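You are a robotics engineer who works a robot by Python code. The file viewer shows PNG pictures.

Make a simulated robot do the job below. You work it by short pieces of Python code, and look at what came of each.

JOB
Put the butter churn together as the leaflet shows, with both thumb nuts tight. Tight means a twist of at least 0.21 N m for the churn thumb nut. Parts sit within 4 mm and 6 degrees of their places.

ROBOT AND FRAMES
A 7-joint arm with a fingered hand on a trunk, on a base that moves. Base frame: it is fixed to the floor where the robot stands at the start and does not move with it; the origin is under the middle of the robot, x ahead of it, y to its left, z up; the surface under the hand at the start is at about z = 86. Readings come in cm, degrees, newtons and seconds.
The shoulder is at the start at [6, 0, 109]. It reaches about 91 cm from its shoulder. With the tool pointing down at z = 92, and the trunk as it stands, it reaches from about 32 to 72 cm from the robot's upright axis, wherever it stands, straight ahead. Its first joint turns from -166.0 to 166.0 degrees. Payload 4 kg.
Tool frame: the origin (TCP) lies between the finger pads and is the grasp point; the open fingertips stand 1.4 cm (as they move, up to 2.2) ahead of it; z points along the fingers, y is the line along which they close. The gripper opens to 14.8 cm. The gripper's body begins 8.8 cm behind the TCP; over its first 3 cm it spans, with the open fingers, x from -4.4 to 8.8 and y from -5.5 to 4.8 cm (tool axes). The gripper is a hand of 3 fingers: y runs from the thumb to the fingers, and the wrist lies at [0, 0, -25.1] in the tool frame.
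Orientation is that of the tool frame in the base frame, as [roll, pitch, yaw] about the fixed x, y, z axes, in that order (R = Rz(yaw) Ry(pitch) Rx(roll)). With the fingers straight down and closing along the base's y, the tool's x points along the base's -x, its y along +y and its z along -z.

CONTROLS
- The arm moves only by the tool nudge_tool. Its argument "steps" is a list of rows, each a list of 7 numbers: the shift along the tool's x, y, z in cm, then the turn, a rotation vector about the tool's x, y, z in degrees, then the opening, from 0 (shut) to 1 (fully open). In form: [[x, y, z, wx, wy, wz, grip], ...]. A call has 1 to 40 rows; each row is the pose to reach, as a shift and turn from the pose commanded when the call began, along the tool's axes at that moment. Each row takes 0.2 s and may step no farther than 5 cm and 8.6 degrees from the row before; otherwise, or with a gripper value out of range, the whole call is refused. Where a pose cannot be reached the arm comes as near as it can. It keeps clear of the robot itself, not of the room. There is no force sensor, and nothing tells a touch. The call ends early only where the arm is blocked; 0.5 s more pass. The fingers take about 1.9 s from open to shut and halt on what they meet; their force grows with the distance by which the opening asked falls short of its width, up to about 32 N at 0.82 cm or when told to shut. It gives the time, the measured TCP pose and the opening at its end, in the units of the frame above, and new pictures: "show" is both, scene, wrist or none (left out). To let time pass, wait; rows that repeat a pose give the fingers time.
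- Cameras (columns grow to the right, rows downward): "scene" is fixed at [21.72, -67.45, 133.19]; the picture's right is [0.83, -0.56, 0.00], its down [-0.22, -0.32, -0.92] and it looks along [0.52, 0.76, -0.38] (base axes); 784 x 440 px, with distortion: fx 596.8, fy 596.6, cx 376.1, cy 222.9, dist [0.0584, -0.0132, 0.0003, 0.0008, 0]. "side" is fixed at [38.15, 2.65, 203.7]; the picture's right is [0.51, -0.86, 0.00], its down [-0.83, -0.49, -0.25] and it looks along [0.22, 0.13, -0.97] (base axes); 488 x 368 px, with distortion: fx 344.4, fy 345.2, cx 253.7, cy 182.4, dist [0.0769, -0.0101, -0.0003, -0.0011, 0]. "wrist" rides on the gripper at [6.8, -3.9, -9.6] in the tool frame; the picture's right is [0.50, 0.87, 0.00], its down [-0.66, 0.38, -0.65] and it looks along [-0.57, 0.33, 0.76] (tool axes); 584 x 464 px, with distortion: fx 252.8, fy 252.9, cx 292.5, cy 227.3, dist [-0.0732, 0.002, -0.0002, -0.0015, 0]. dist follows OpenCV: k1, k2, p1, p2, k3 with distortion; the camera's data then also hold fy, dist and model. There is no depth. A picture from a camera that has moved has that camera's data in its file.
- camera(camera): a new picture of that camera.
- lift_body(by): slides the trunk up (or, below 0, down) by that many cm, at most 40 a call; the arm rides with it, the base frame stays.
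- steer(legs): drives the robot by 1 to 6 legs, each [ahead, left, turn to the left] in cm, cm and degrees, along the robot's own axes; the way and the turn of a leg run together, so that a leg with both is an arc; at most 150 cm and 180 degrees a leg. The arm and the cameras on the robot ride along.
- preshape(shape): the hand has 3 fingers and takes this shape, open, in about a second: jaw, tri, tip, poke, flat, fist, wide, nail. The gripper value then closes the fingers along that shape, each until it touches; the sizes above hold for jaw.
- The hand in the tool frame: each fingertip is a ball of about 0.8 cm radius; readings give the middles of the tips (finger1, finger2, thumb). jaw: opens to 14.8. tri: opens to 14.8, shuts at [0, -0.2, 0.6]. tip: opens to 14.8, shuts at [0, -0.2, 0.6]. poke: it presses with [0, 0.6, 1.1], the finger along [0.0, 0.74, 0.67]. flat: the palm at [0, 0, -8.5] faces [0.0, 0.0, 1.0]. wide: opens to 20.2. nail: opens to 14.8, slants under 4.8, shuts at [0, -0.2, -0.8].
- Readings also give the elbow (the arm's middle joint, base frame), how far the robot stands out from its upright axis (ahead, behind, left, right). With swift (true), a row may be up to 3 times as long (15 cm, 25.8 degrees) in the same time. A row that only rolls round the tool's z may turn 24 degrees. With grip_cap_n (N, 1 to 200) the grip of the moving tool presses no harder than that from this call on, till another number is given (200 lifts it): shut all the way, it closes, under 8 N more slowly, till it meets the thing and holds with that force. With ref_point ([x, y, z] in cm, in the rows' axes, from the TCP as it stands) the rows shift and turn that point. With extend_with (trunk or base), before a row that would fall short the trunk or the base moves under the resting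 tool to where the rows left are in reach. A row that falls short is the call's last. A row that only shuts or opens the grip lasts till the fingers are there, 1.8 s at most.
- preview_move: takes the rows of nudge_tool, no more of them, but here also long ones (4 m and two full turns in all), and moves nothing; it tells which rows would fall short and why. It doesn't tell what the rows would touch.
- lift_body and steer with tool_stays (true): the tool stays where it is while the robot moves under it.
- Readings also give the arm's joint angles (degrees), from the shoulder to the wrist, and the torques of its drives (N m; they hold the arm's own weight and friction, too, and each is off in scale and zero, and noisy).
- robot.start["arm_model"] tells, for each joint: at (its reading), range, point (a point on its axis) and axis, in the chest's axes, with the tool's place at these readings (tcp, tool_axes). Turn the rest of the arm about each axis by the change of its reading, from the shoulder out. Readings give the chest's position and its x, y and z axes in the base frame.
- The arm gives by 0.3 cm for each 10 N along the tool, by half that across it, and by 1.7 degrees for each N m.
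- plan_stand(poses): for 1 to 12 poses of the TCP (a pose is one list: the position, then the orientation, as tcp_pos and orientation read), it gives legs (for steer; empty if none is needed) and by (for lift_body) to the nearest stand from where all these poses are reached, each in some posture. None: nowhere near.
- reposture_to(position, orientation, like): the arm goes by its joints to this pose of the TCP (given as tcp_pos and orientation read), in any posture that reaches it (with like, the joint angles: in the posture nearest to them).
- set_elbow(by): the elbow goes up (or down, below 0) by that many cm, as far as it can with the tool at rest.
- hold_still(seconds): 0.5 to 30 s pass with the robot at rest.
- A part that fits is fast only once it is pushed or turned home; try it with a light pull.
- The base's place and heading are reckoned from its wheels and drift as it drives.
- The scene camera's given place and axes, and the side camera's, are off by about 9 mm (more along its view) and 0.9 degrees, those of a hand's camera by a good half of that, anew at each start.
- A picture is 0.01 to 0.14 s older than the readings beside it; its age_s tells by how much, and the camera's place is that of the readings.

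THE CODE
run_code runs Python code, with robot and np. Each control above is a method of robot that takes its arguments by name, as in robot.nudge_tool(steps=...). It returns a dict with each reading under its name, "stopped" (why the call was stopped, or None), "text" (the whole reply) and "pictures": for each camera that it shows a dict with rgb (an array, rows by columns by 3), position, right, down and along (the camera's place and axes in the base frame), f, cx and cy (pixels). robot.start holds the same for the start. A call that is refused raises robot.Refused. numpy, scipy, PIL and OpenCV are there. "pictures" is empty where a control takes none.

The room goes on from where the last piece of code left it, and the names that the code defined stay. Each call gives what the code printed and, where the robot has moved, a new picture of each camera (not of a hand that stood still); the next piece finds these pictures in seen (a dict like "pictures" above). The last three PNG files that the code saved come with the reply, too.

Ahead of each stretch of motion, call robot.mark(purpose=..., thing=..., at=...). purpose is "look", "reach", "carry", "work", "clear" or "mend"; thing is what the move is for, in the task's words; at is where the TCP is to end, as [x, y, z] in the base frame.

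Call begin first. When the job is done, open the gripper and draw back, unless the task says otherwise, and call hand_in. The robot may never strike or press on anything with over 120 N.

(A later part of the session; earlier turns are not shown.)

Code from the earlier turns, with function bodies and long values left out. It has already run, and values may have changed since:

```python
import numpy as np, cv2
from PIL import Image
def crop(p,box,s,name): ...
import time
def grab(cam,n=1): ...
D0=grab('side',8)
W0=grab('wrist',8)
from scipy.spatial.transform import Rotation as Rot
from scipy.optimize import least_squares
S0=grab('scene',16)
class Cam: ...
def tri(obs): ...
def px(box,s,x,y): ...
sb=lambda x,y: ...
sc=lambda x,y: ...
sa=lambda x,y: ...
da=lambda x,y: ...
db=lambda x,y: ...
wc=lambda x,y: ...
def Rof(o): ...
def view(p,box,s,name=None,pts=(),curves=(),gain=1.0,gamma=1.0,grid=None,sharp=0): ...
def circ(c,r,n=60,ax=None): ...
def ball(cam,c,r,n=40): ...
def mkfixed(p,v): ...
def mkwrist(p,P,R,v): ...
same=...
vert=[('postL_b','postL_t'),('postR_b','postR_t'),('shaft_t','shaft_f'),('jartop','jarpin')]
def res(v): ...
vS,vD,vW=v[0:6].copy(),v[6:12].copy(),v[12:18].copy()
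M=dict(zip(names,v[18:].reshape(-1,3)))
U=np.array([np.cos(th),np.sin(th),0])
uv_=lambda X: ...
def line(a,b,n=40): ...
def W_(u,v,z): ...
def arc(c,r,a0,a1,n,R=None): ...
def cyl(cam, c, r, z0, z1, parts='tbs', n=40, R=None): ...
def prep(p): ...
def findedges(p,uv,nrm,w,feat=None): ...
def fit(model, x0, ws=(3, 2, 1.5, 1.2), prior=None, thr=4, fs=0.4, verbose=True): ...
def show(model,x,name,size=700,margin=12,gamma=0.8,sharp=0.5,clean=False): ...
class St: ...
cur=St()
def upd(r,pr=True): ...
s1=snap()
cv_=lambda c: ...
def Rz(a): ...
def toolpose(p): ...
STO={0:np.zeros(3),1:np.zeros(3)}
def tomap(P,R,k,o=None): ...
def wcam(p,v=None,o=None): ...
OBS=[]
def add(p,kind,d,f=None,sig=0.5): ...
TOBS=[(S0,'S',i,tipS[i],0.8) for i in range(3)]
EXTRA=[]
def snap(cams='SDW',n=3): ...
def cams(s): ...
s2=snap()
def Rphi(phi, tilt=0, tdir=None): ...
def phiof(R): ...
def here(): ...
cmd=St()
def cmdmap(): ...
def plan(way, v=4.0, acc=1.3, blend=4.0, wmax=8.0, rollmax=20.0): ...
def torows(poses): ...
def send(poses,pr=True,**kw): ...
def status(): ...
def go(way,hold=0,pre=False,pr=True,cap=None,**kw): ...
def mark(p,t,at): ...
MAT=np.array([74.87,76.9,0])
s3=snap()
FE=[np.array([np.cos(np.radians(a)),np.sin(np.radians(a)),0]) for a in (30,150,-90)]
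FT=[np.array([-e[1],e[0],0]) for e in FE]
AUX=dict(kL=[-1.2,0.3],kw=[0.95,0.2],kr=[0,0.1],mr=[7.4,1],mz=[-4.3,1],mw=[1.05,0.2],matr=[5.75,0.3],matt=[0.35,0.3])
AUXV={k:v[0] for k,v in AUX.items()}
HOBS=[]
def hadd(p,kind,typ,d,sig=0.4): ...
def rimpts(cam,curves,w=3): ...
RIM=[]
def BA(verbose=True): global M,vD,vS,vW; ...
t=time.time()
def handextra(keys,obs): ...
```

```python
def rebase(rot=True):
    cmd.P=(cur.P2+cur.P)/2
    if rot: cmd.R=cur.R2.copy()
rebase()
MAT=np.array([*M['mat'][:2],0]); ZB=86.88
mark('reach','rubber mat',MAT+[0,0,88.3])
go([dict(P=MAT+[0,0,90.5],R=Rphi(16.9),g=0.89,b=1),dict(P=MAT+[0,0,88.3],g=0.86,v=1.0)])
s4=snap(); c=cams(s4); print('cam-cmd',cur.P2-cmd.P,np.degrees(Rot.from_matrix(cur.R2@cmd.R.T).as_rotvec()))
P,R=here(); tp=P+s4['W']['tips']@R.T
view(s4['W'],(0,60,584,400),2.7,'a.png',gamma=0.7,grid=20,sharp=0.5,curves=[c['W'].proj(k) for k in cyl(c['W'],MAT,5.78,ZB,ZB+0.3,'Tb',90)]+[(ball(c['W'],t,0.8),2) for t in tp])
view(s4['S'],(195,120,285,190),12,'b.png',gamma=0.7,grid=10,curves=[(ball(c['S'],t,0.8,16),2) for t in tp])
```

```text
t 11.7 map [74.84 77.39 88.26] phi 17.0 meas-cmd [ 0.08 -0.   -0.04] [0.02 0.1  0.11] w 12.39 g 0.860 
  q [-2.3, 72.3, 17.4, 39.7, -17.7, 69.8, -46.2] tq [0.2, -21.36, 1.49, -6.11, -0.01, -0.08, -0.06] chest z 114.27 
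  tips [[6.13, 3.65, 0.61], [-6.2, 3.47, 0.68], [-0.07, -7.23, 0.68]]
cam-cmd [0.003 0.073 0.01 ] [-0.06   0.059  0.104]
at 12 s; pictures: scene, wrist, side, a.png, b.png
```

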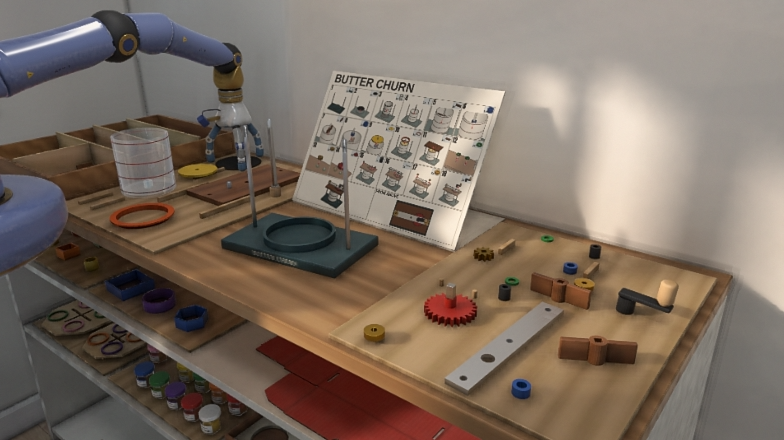

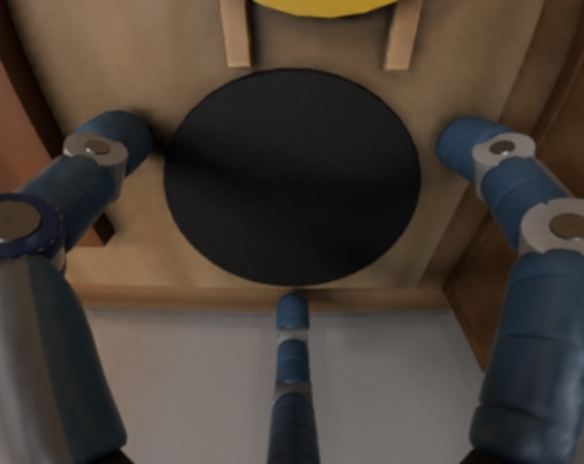

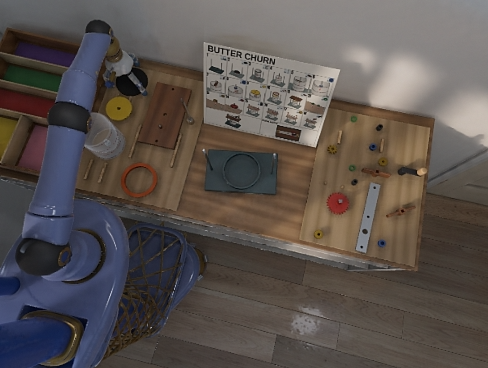

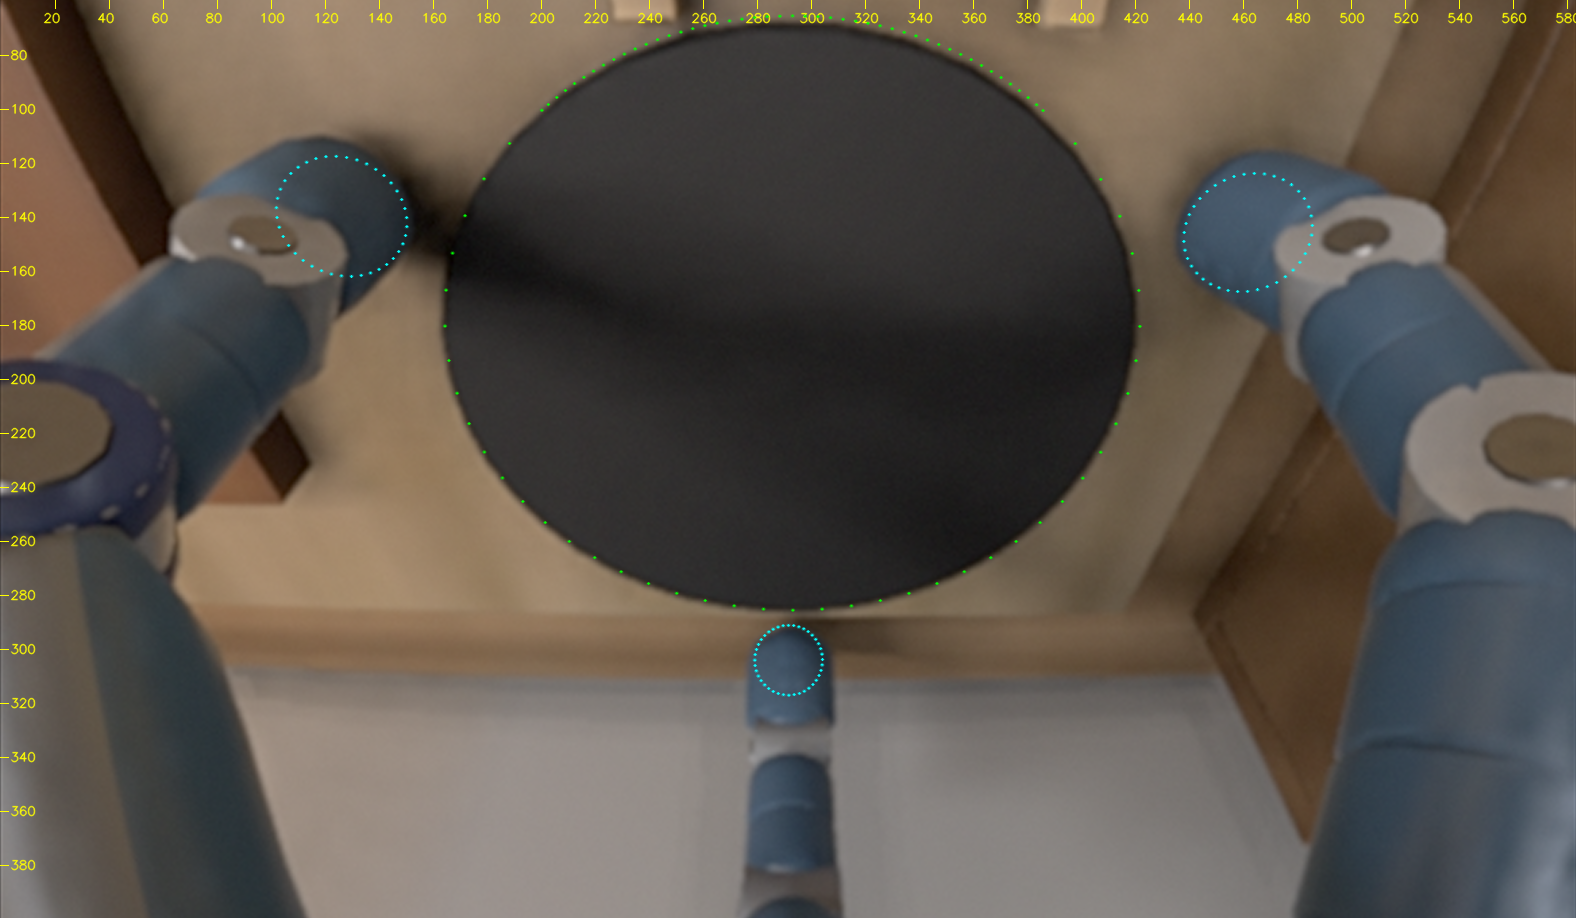

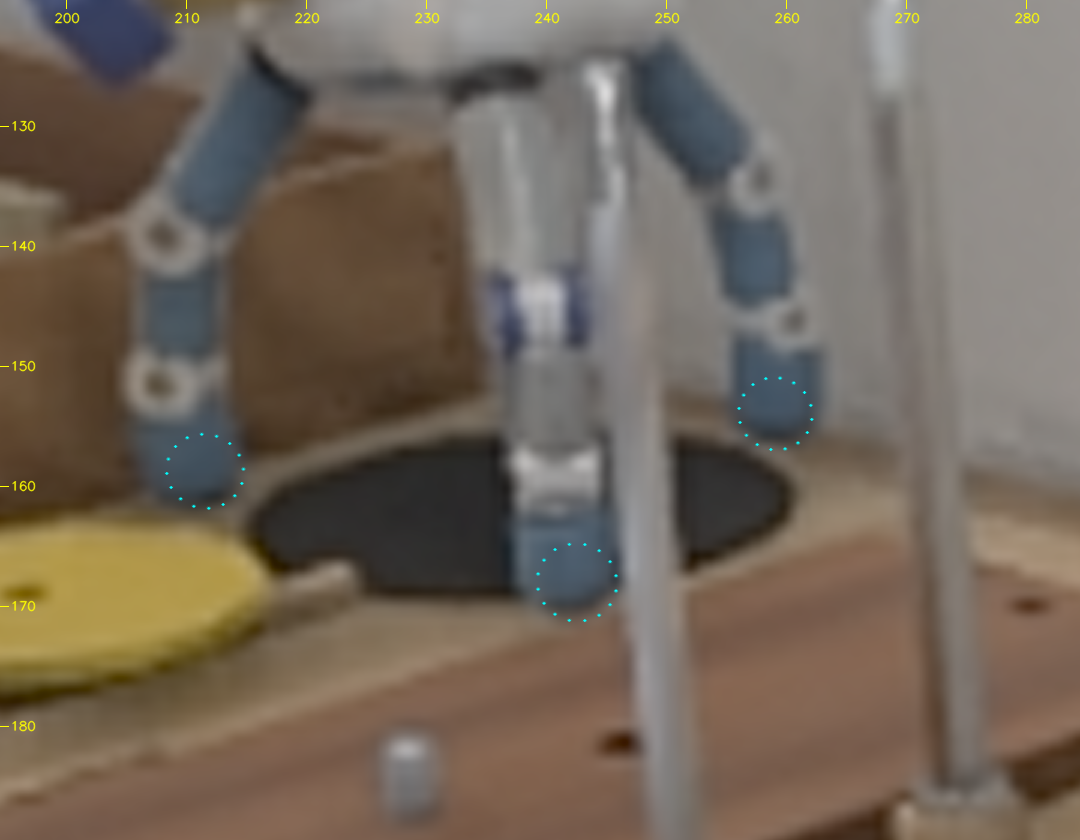

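```python
cam=c['W']; m=lambda x:[(cam,k) for k in cyl(cam,x[:2],5.78,x[2]-0.3,x[2],'Tb',60)]
fit(m,[*MAT[:2],87.18])
go([dict(P=cmdmap()[0]-[0,0,0.25],g=0.84,v=0.5)])
s5=snap('W',1); print('cam-cmd',cur.P2-cmd.P,np.degrees(Rot.from_matrix(cur.R2@cmd.R.T).as_rotvec()))
```

```text
fit [74.826 77.353 87.192] sd [0.003 0.005 0.008] med 0.12 n 59 / 60
t 12.1 map [74.74 77.47 88.22] phi 17.0 meas-cmd [-0.02  0.08  0.17] [0.14 0.17 0.11] w 12.5 g 0.840 
  q [-2.3, 72.5, 17.5, 39.4, -17.6, 69.8, -46.3] tq [-0.07, -18.71, 1.51, -5.64, -0.05, 0.04, -0.05] chest z 114.28 
  tips [[6.07, 3.57, 0.64], [-6.11, 3.45, 0.61], [-0.01, -7.05, 0.61]]
cam-cmd [-0.022  0.175  0.079] [0.078 0.106 0.027]
at 12 s; pictures: scene, wrist, side
```

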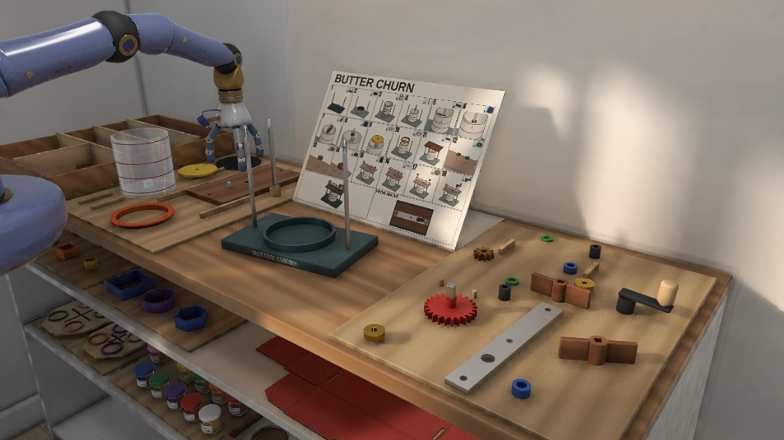

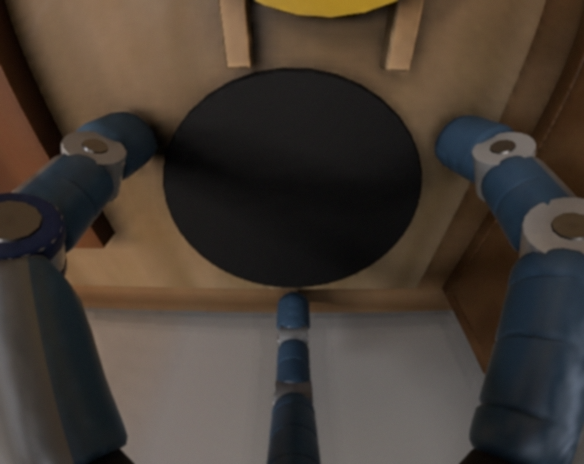

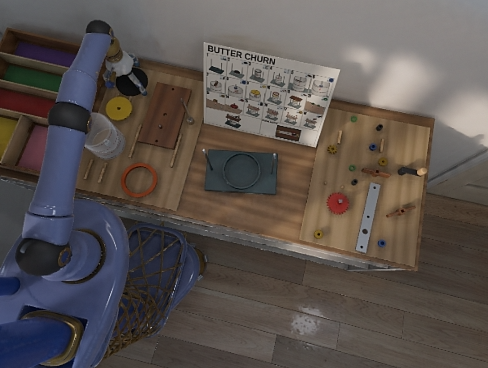

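```python
def grip(g,cap=None,pr=True,n=1):
    P,R=cmdmap(); return send([(P,R,g)]*n,pr,**({} if cap is None else dict(grip_cap_n=cap)))
grip(0,8)
mark('carry','rubber mat',MAT+[0,0,91])
go([dict(P=cmdmap()[0]+[0,0,3.0],v=0.8)])
s6=snap(); c=cams(s6)
view(s6['S'],(195,110,285,180),12,'b.png',gamma=0.7,grid=10)
```

```text
t 12.8 map [74.7  77.48 88.25] phi 17.0 meas-cmd [-0.06  0.09  0.2 ] [0.14 0.17 0.11] w 11.68 g 0.000 
  q [-2.3, 72.5, 17.5, 39.3, -17.6, 69.9, -46.3] tq [-0.27, -18.27, 0.97, -5.73, -0.2, -0.08, -0.05] chest z 114.28 
  tips [[5.65, 3.27, 0.55], [-5.64, 3.2, 0.64], [0.03, -6.62, 0.67]]
t 14.1 map [74.84 77.57 91.03] phi 17.0 meas-cmd [ 0.08  0.18 -0.02] [-0.   -0.    0.11] w 9.11 g 0.000 
  q [-2.2, 69.7, 17.6, 39.9, -17.3, 72.0, -46.3] tq [-0.05, -20.62, 1.38, -6.58, -0.01, 0.04, -0.03] chest z 114.27 
  tips [[4.14, 2.36, 0.54], [-4.48, 2.58, 0.55], [0.07, -5.59, 0.52]]
at 16 s; pictures: scene, wrist, side, b.png
```

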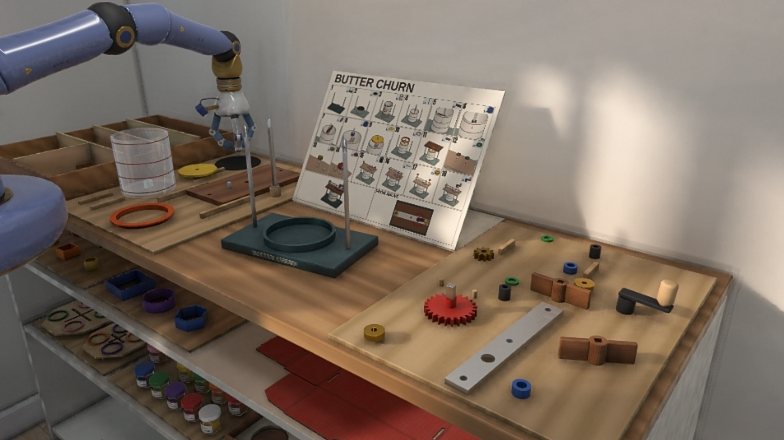

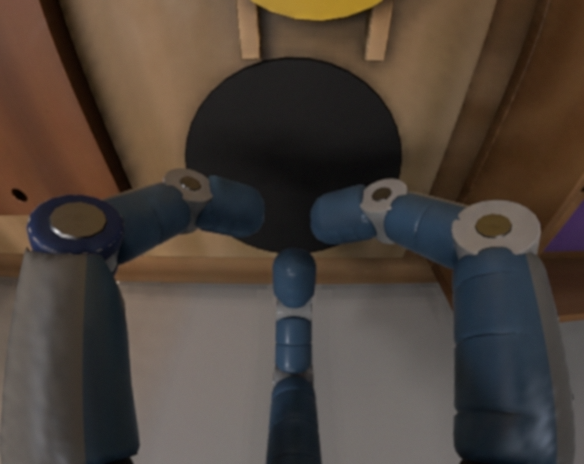

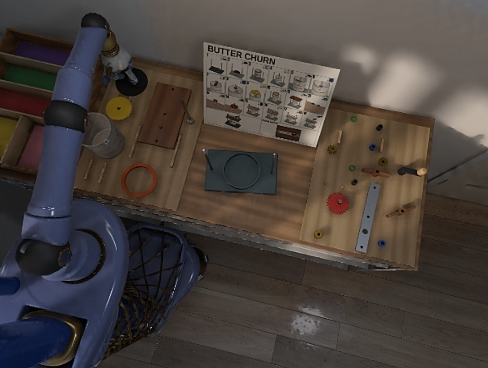

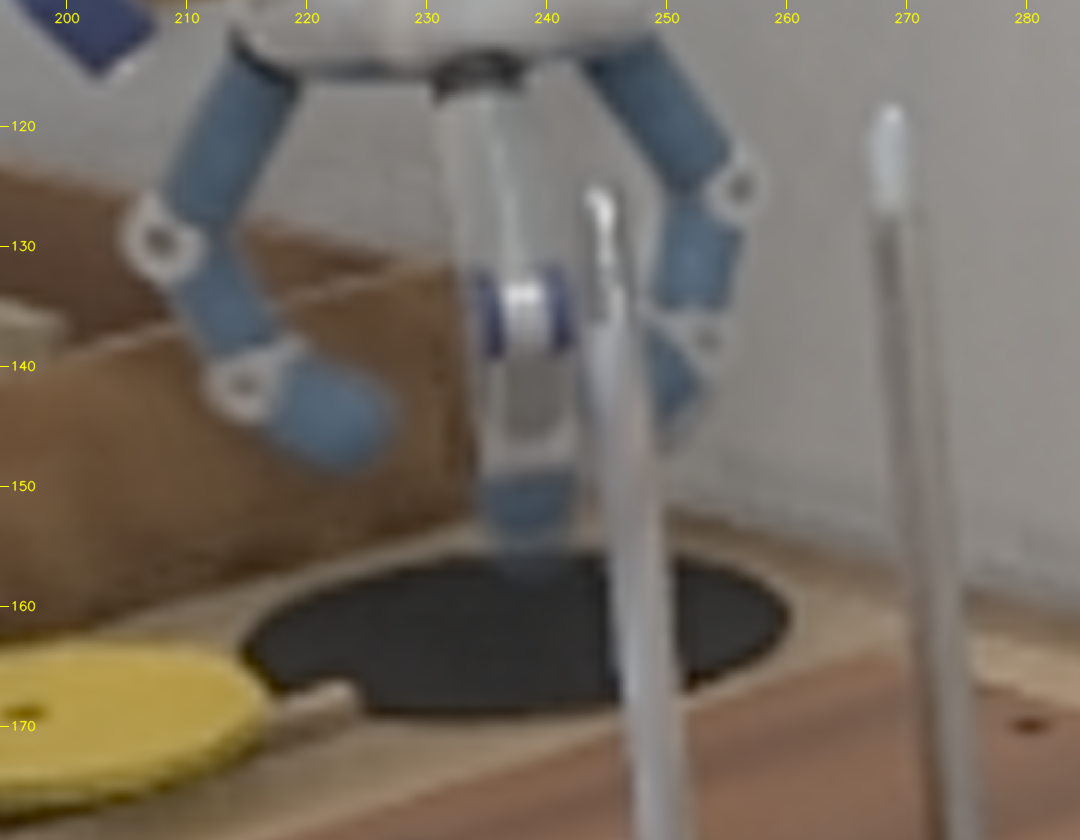

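```python
s6=snap('W'); c=cams(s6); cam=c['W']; m=lambda x:[(cam,k) for k in cyl(cam,x[:2],5.78,86.88,87.18,'Tb',60)]
x=fit(m,[*MAT[:2]],ws=(6,3,2,1.5)); MAT[:2]=x
mark('mend','rubber mat',MAT+[0,0,88.0])
Pn=cmdmap()[0]; off=here()[0]-Pn; off[2]=0
send([(Pn,cmdmap()[1],0.87)],False,grip_cap_n=200)
go([dict(P=MAT-off*0.6+[0,0,89.0],b=0.5),dict(P=MAT-off*0.6+[0,0,87.98],v=0.6)])
grip(0,22,n=4)
s7=snap(); c=cams(s7)
view(s7['S'],(195,120,285,190),12,'b.png',gamma=0.7,grid=10)
view(s7['W'],(60,50,530,330),3.3,'a.png',gamma=0.6,grid=20,sharp=0.5)
```

```text
fit [74.612 77.505] sd [0.004 0.007] med 0.14 n 49 / 60
t 20.1 map [74.53 77.45 88.09] phi 16.8 meas-cmd [-0.17  0.05  0.11] [ 0.12  0.08 -0.09] w 12.83 g 0.870 
  q [-2.2, 72.2, 17.3, 40.2, -17.3, 69.4, -46.3] tq [-0.56, -17.13, 1.5, -4.61, 0.05, -0.04, -0.06] chest z 114.29 
  tips [[6.28, 3.64, 0.57], [-6.21, 3.69, 0.62], [-0.06, -7.28, 0.61]]
t 21.4 map [74.51 77.47 88.31] phi 17.0 meas-cmd [-0.19  0.07  0.33] [0.02 0.1  0.11] w 11.35 g 0.000 
  q [-2.3, 72.2, 17.3, 40.0, -17.4, 69.6, -46.2] tq [0.35, -17.78, 1.04, -4.74, -0.17, -0.34, -0.05] chest z 114.27 
  tips [[5.73, 3.32, 0.43], [-5.63, 3.16, 0.59], [0.02, -6.53, 0.55]]
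at 21 s; pictures: scene, wrist, side, b.png, a.png
```

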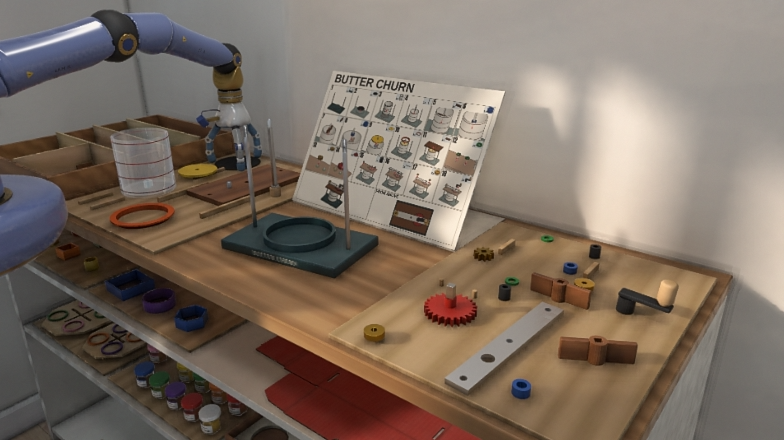

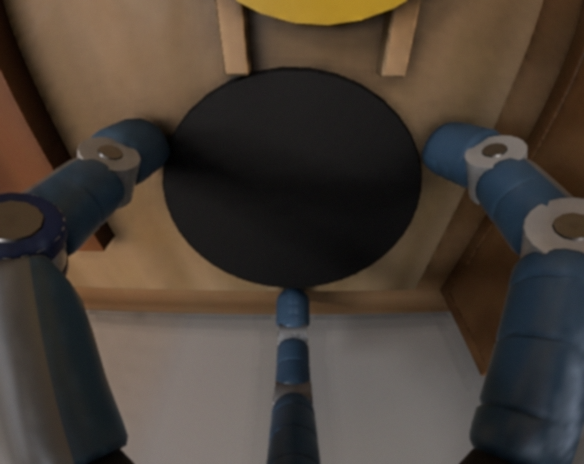

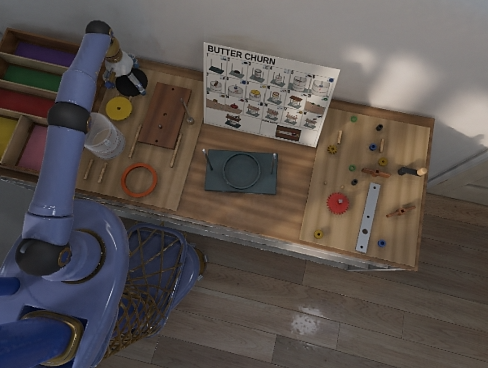

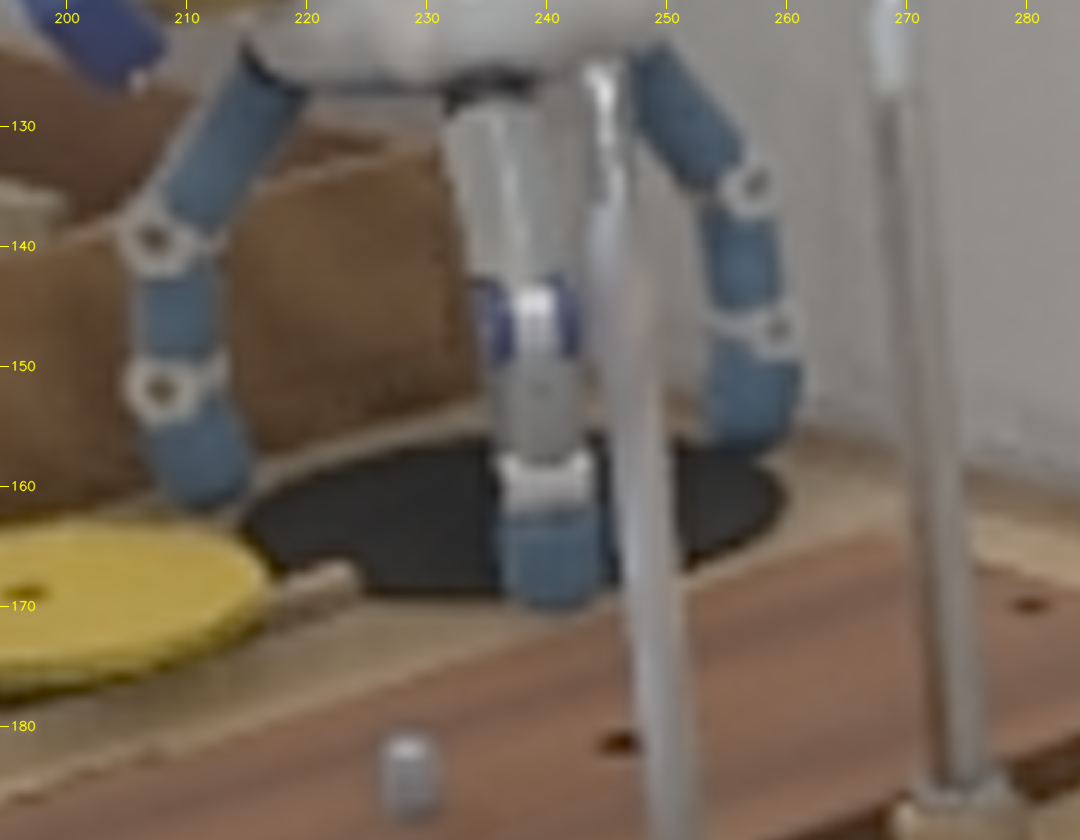

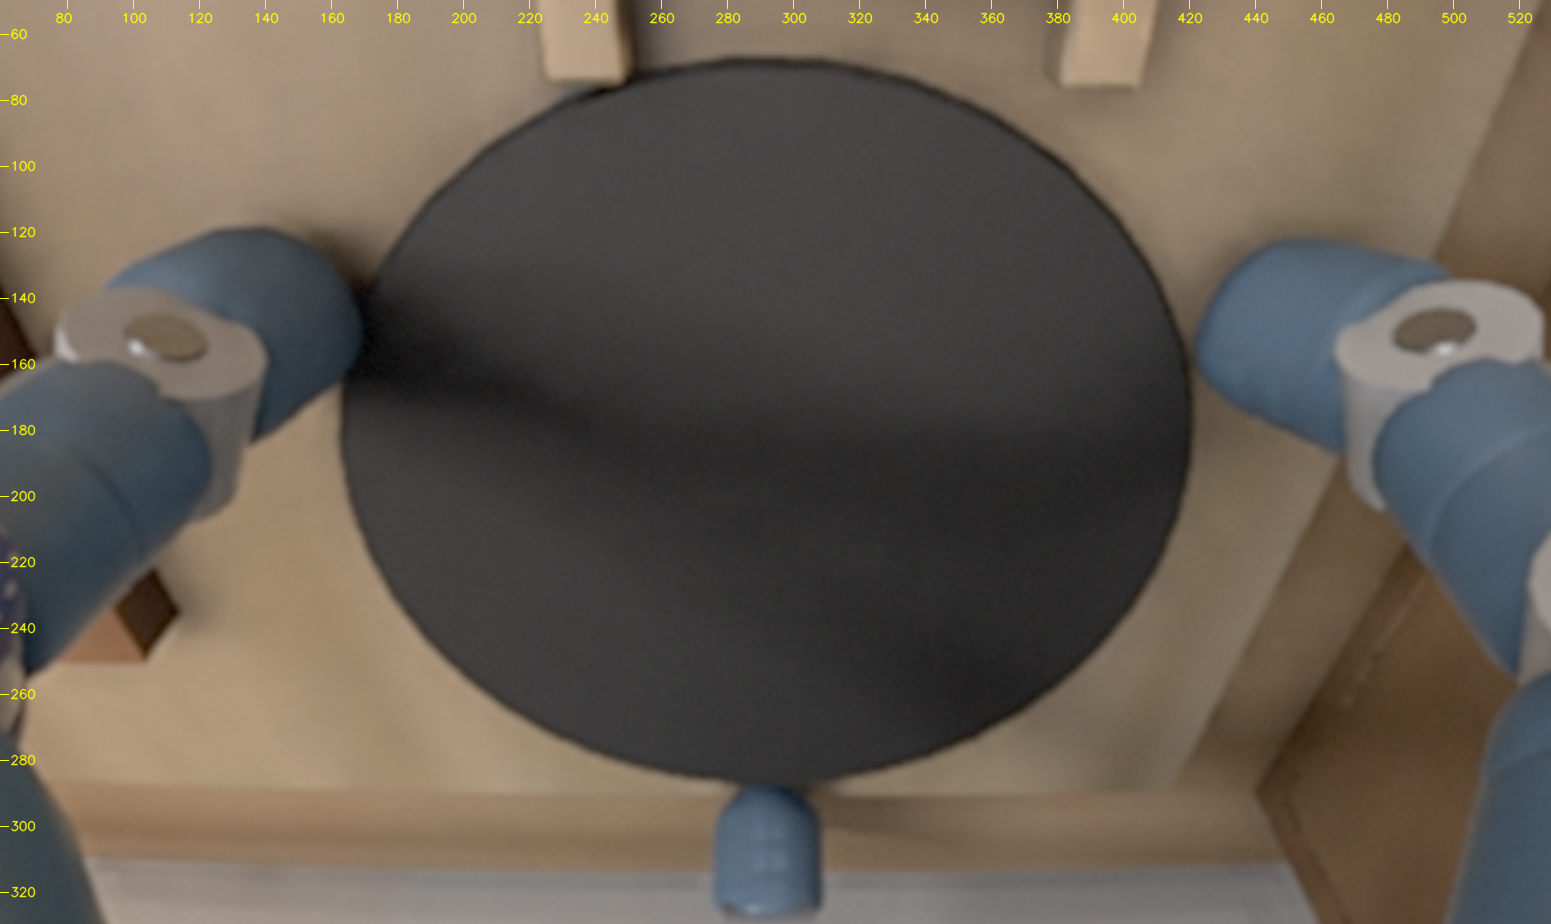

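```python
go([dict(P=cmdmap()[0]+[0,0,1.0],v=0.25)])
s8=snap(n=1); c=cams(s8)
view(s8['S'],(195,120,285,190),12,'b.png',gamma=0.7,grid=10)
view(s8['W'],(60,50,530,330),3.3,'a.png',gamma=0.6,grid=20,sharp=0.5)
```

```text
t 22.7 map [74.71 77.36 88.95] phi 17.1 meas-cmd [ 0.01 -0.04 -0.03] [ 0.1  -0.02  0.21] w 9.56 g 0.000 
  q [-2.3, 71.4, 17.2, 40.2, -17.4, 70.1, -46.2] tq [-0.36, -20.37, 1.52, -6.64, -0.04, 0.04, -0.02] chest z 114.27 
  tips [[4.64, 2.66, 0.67], [-4.83, 2.92, 0.61], [-0.05, -5.69, 0.57]]
at 24 s; pictures: scene, wrist, side, b.png, a.png
```

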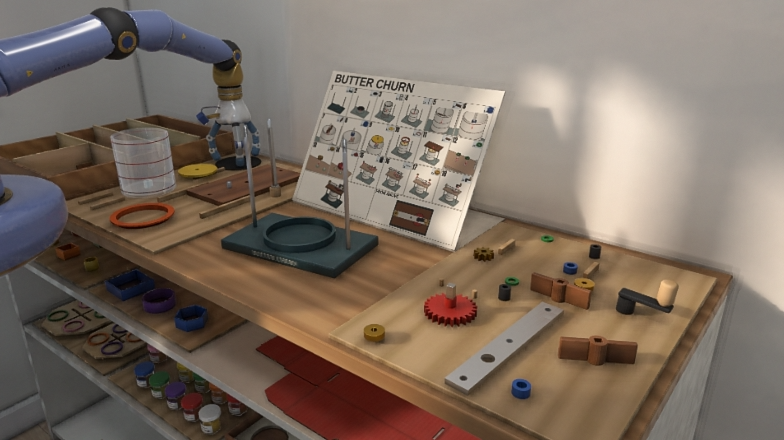

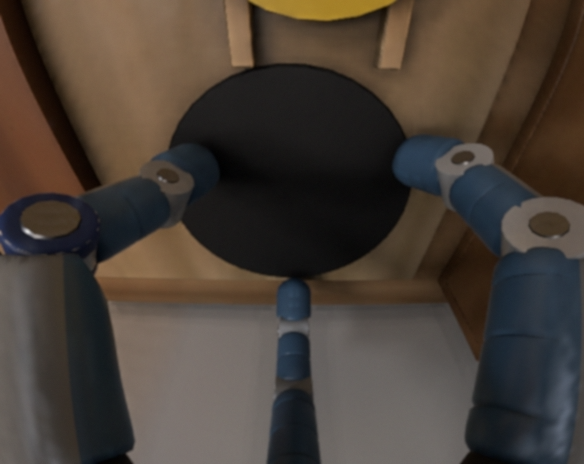

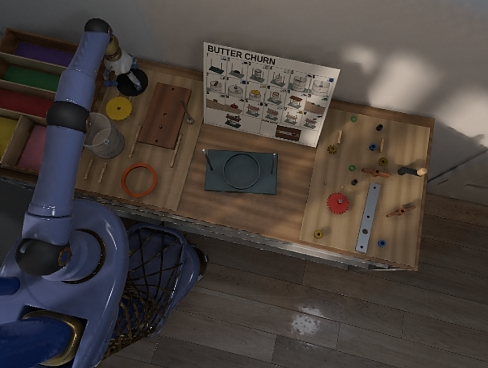

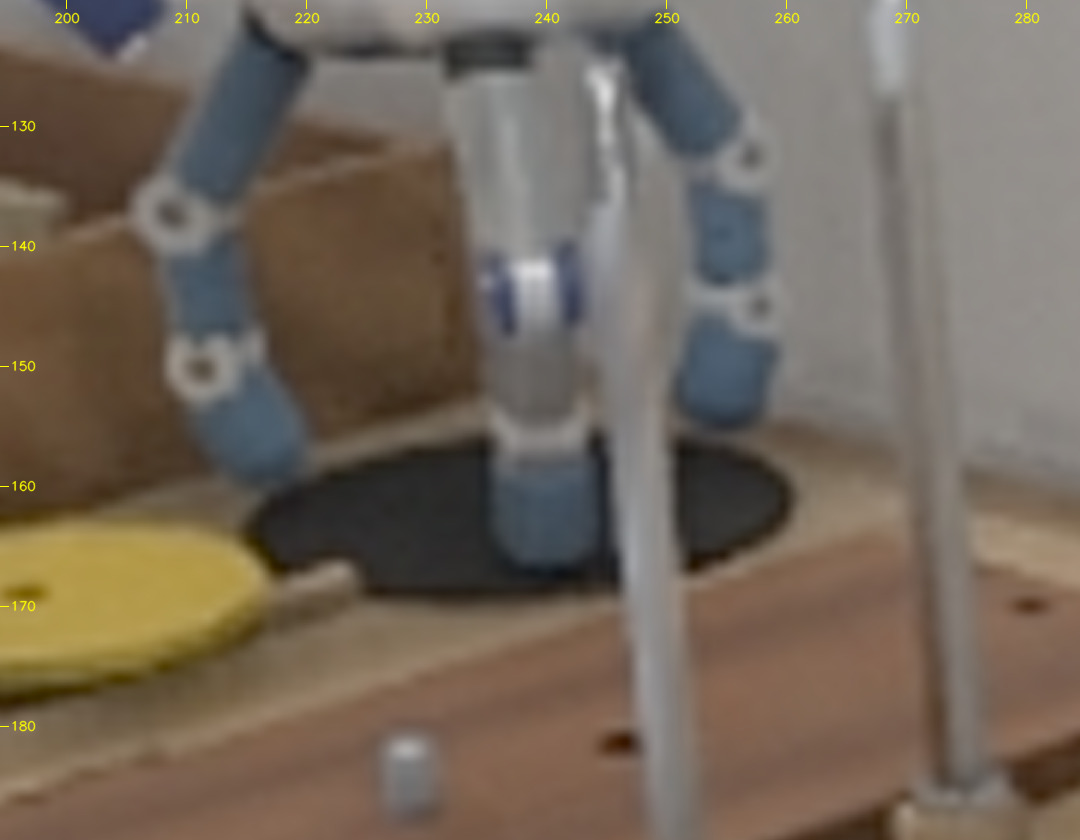

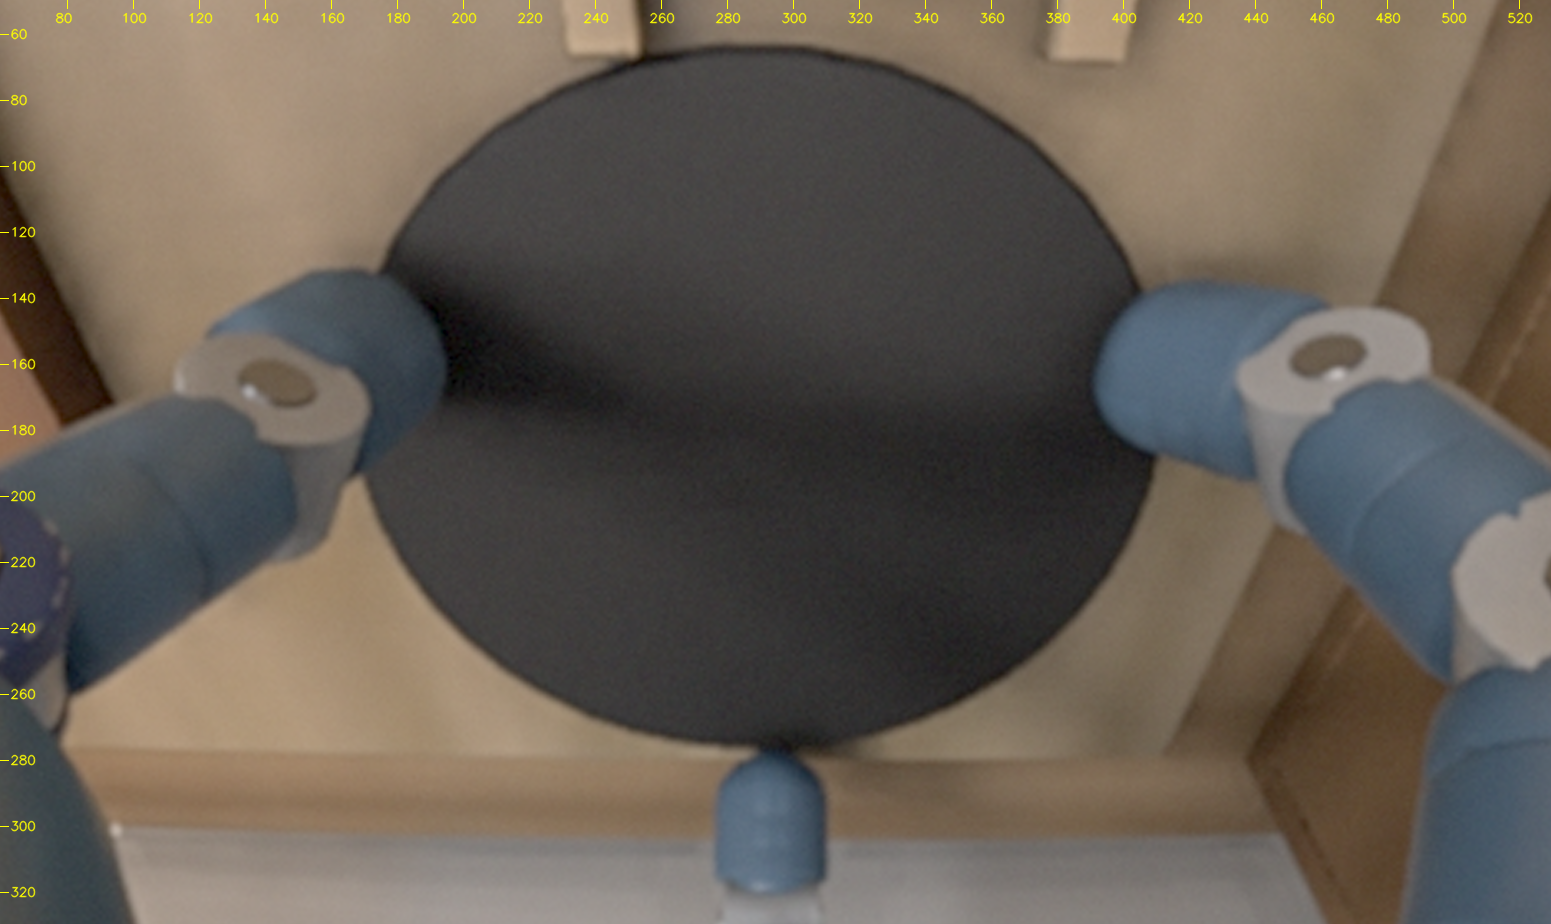

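```python
for s_ in (s7,s8):
    cam=wcam(s_['W']); m=lambda x:[(cam,k) for k in cyl(cam,x[:2],5.78,86.88,87.18,'Tb',60)]
    x=fit(m,[*MAT[:2]],ws=(6,3,2,1.5)); print(tomap(s_['W']['P2'],s_['W']['R2'],2)[0])
MAT[:2]=x
mark('mend','rubber mat',MAT+[0,0,90.5])
go([dict(P=cmdmap()[0]+[0,0,1.8]-U*0.5,g=0.75)],cap=200)
r=upd(robot.preshape(shape='jaw'),False); cmd.g=1.0; print(r['fingertips'])
go([dict(P=cmdmap()[0]+[0,0,-0.6]+U*0.5,g=0.82)],hold=1)
s9=snap(); c=cams(s9)
P,R=here(); tp=P+s9['W']['tips']@R.T
view(s9['S'],(195,120,285,190),12,'b.png',gamma=0.7,grid=10,curves=[(ball(c['S'],t,0.8,16),2) for t in tp])
```

```text
fit [74.607 77.414] sd [0.004 0.006] med 0.22 n 57 / 60
[74.585 77.538 88.194]
fit [74.684 77.185] sd [0.004 0.007] med 0.25 n 47 / 60
[74.649 77.445 88.879]
t 29.9 map [74.03 77.21 90.68] phi 17.1 meas-cmd [-0.19 -0.04 -0.1 ] [ 0.1  -0.02  0.21] w 10.58 g 0.750 
  q [-1.9, 68.2, 17.3, 43.7, -17.1, 69.9, -45.8] tq [-0.14, -20.57, 1.52, -6.38, -0.01, -0.01, -0.03] chest z 114.27 
  tips [[5.38, 3.13, 0.5], [-5.5, 3.23, 0.6], [-0.01, -6.3, 0.55]]
[[7.0, 4.02, 0.66], [-7.08, 3.96, 0.59], [-0.1, -8.1, 0.53]]
t 32.3 map [74.75 77.47 90.  ] phi 17.1 meas-cmd [ 0.05  0.07 -0.18] [0.12 0.08 0.21] w 12.02 g 0.820 
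  q [-2.3, 70.3, 17.3, 40.3, -17.2, 71.2, -46.3] tq [-0.21, -21.11, 1.47, -6.24, -0.01, -0.05, -0.01] chest z 114.27 
  tips [[5.45, 3.12, 0.71], [-5.58, 3.14, 0.68], [-0.04, -6.65, 0.74]]
at 32 s; pictures: scene, wrist, side, b.png
```

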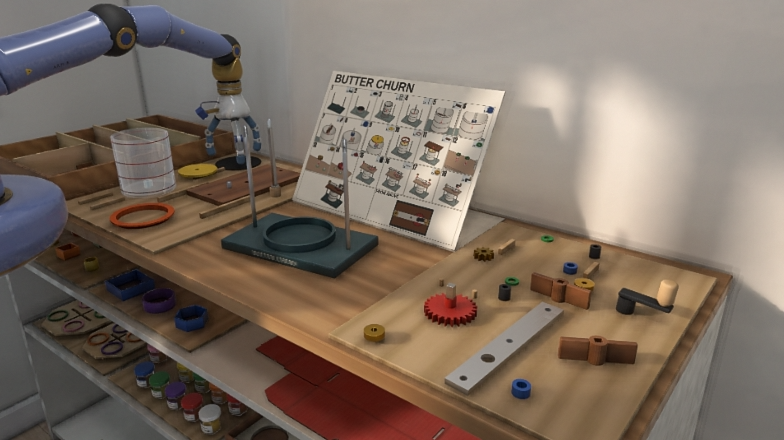

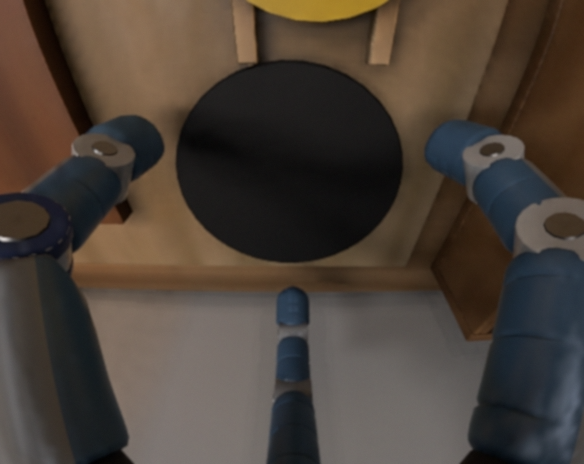

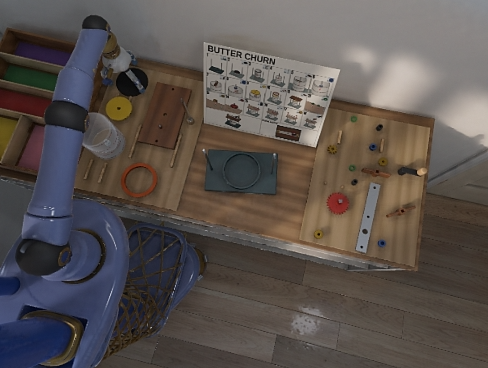

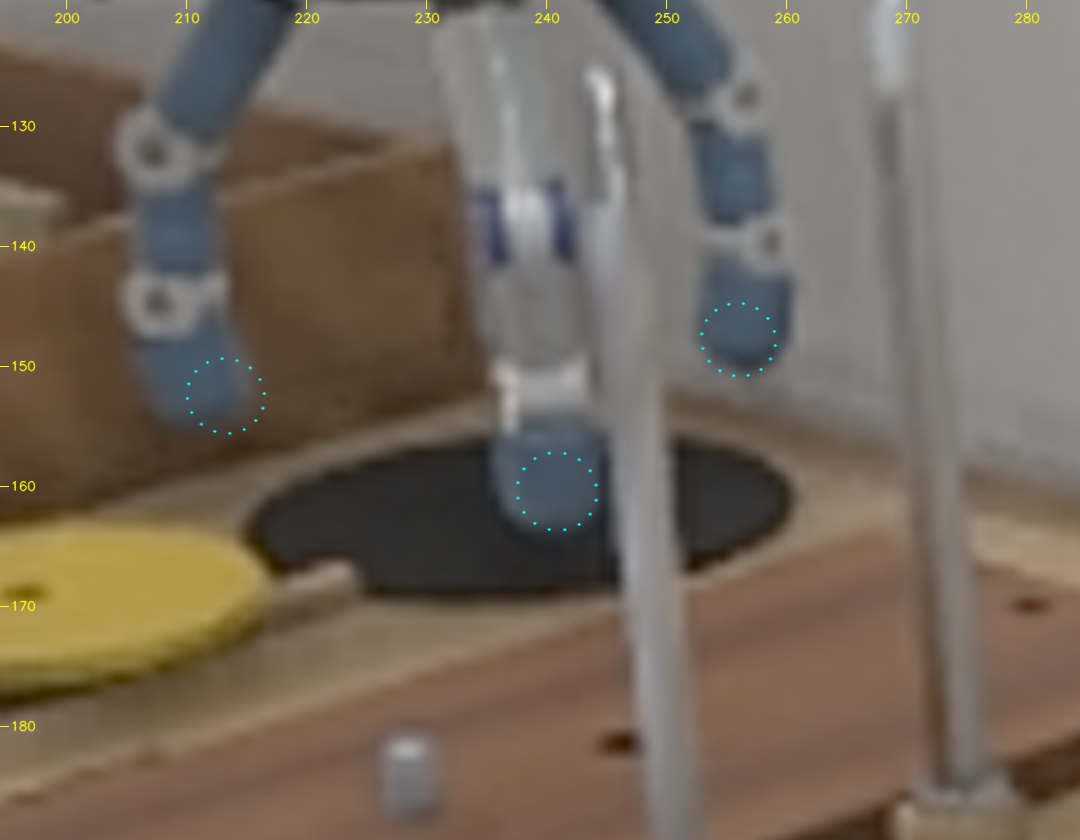

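```python
cam=c['W']; m=lambda x:[(cam,k) for k in cyl(cam,x[:2],5.78,86.88,87.18,'Tb',60)]
x=fit(m,[*MAT[:2]],ws=(6,3,2,1.5)); MAT[:2]=x; print(here()[0],cmdmap()[0])
cmd.P[:2]=cur.P2[:2]; cmd.P[2]-=0.08
mark('mend','rubber mat',MAT+[0,0,88.15])
go([dict(P=MAT+[0,0,89.0],g=0.85,b=0.3),dict(P=MAT+[0,0,88.15],v=0.5)],hold=1)
grip(0,200,n=4)
s7=snap(); c=cams(s7); print(here()[0])
view(s7['S'],(195,120,285,190),12,'b.png',gamma=0.7,grid=10)
view(s7['W'],(60,50,530,330),3.3,'a.png',gamma=0.6,grid=20,sharp=0.5)
```

```text
fit [74.72  77.114] sd [0.004 0.006] med 0.15 n 59 / 60
[74.638 77.39  90.209] [74.693 77.396 90.18 ]
t 33.3 map [74.72 77.12 88.18] phi 17.1 meas-cmd [-0.    0.01  0.03] [0.12 0.08 0.21] w 12.19 g 0.850 
  q [-2.0, 71.9, 17.0, 40.5, -17.3, 69.3, -46.5] tq [-0.23, -20.84, 1.58, -5.93, 0.05, -0.06, 0.0] chest z 114.27 
  tips [[6.03, 3.5, 0.66], [-6.12, 3.45, 0.57], [0.01, -7.08, 0.65]]
t 34.6 map [74.79 77.15 88.35] phi 17.1 meas-cmd [0.07 0.04 0.2 ] [ 0.2  -0.04  0.21] w 10.6 g 0.000 
  q [-2.0, 71.7, 17.1, 40.6, -17.2, 69.2, -46.5] tq [0.62, -18.13, 1.0, -4.56, -0.18, 0.11, -0.05] chest z 114.28 
  tips [[5.1, 2.9, 0.65], [-5.22, 3.0, 0.61], [0.04, -6.11, 0.62]]
[74.695 77.096 88.359]
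at 35 s; pictures: scene, wrist, side, b.png, a.png
```

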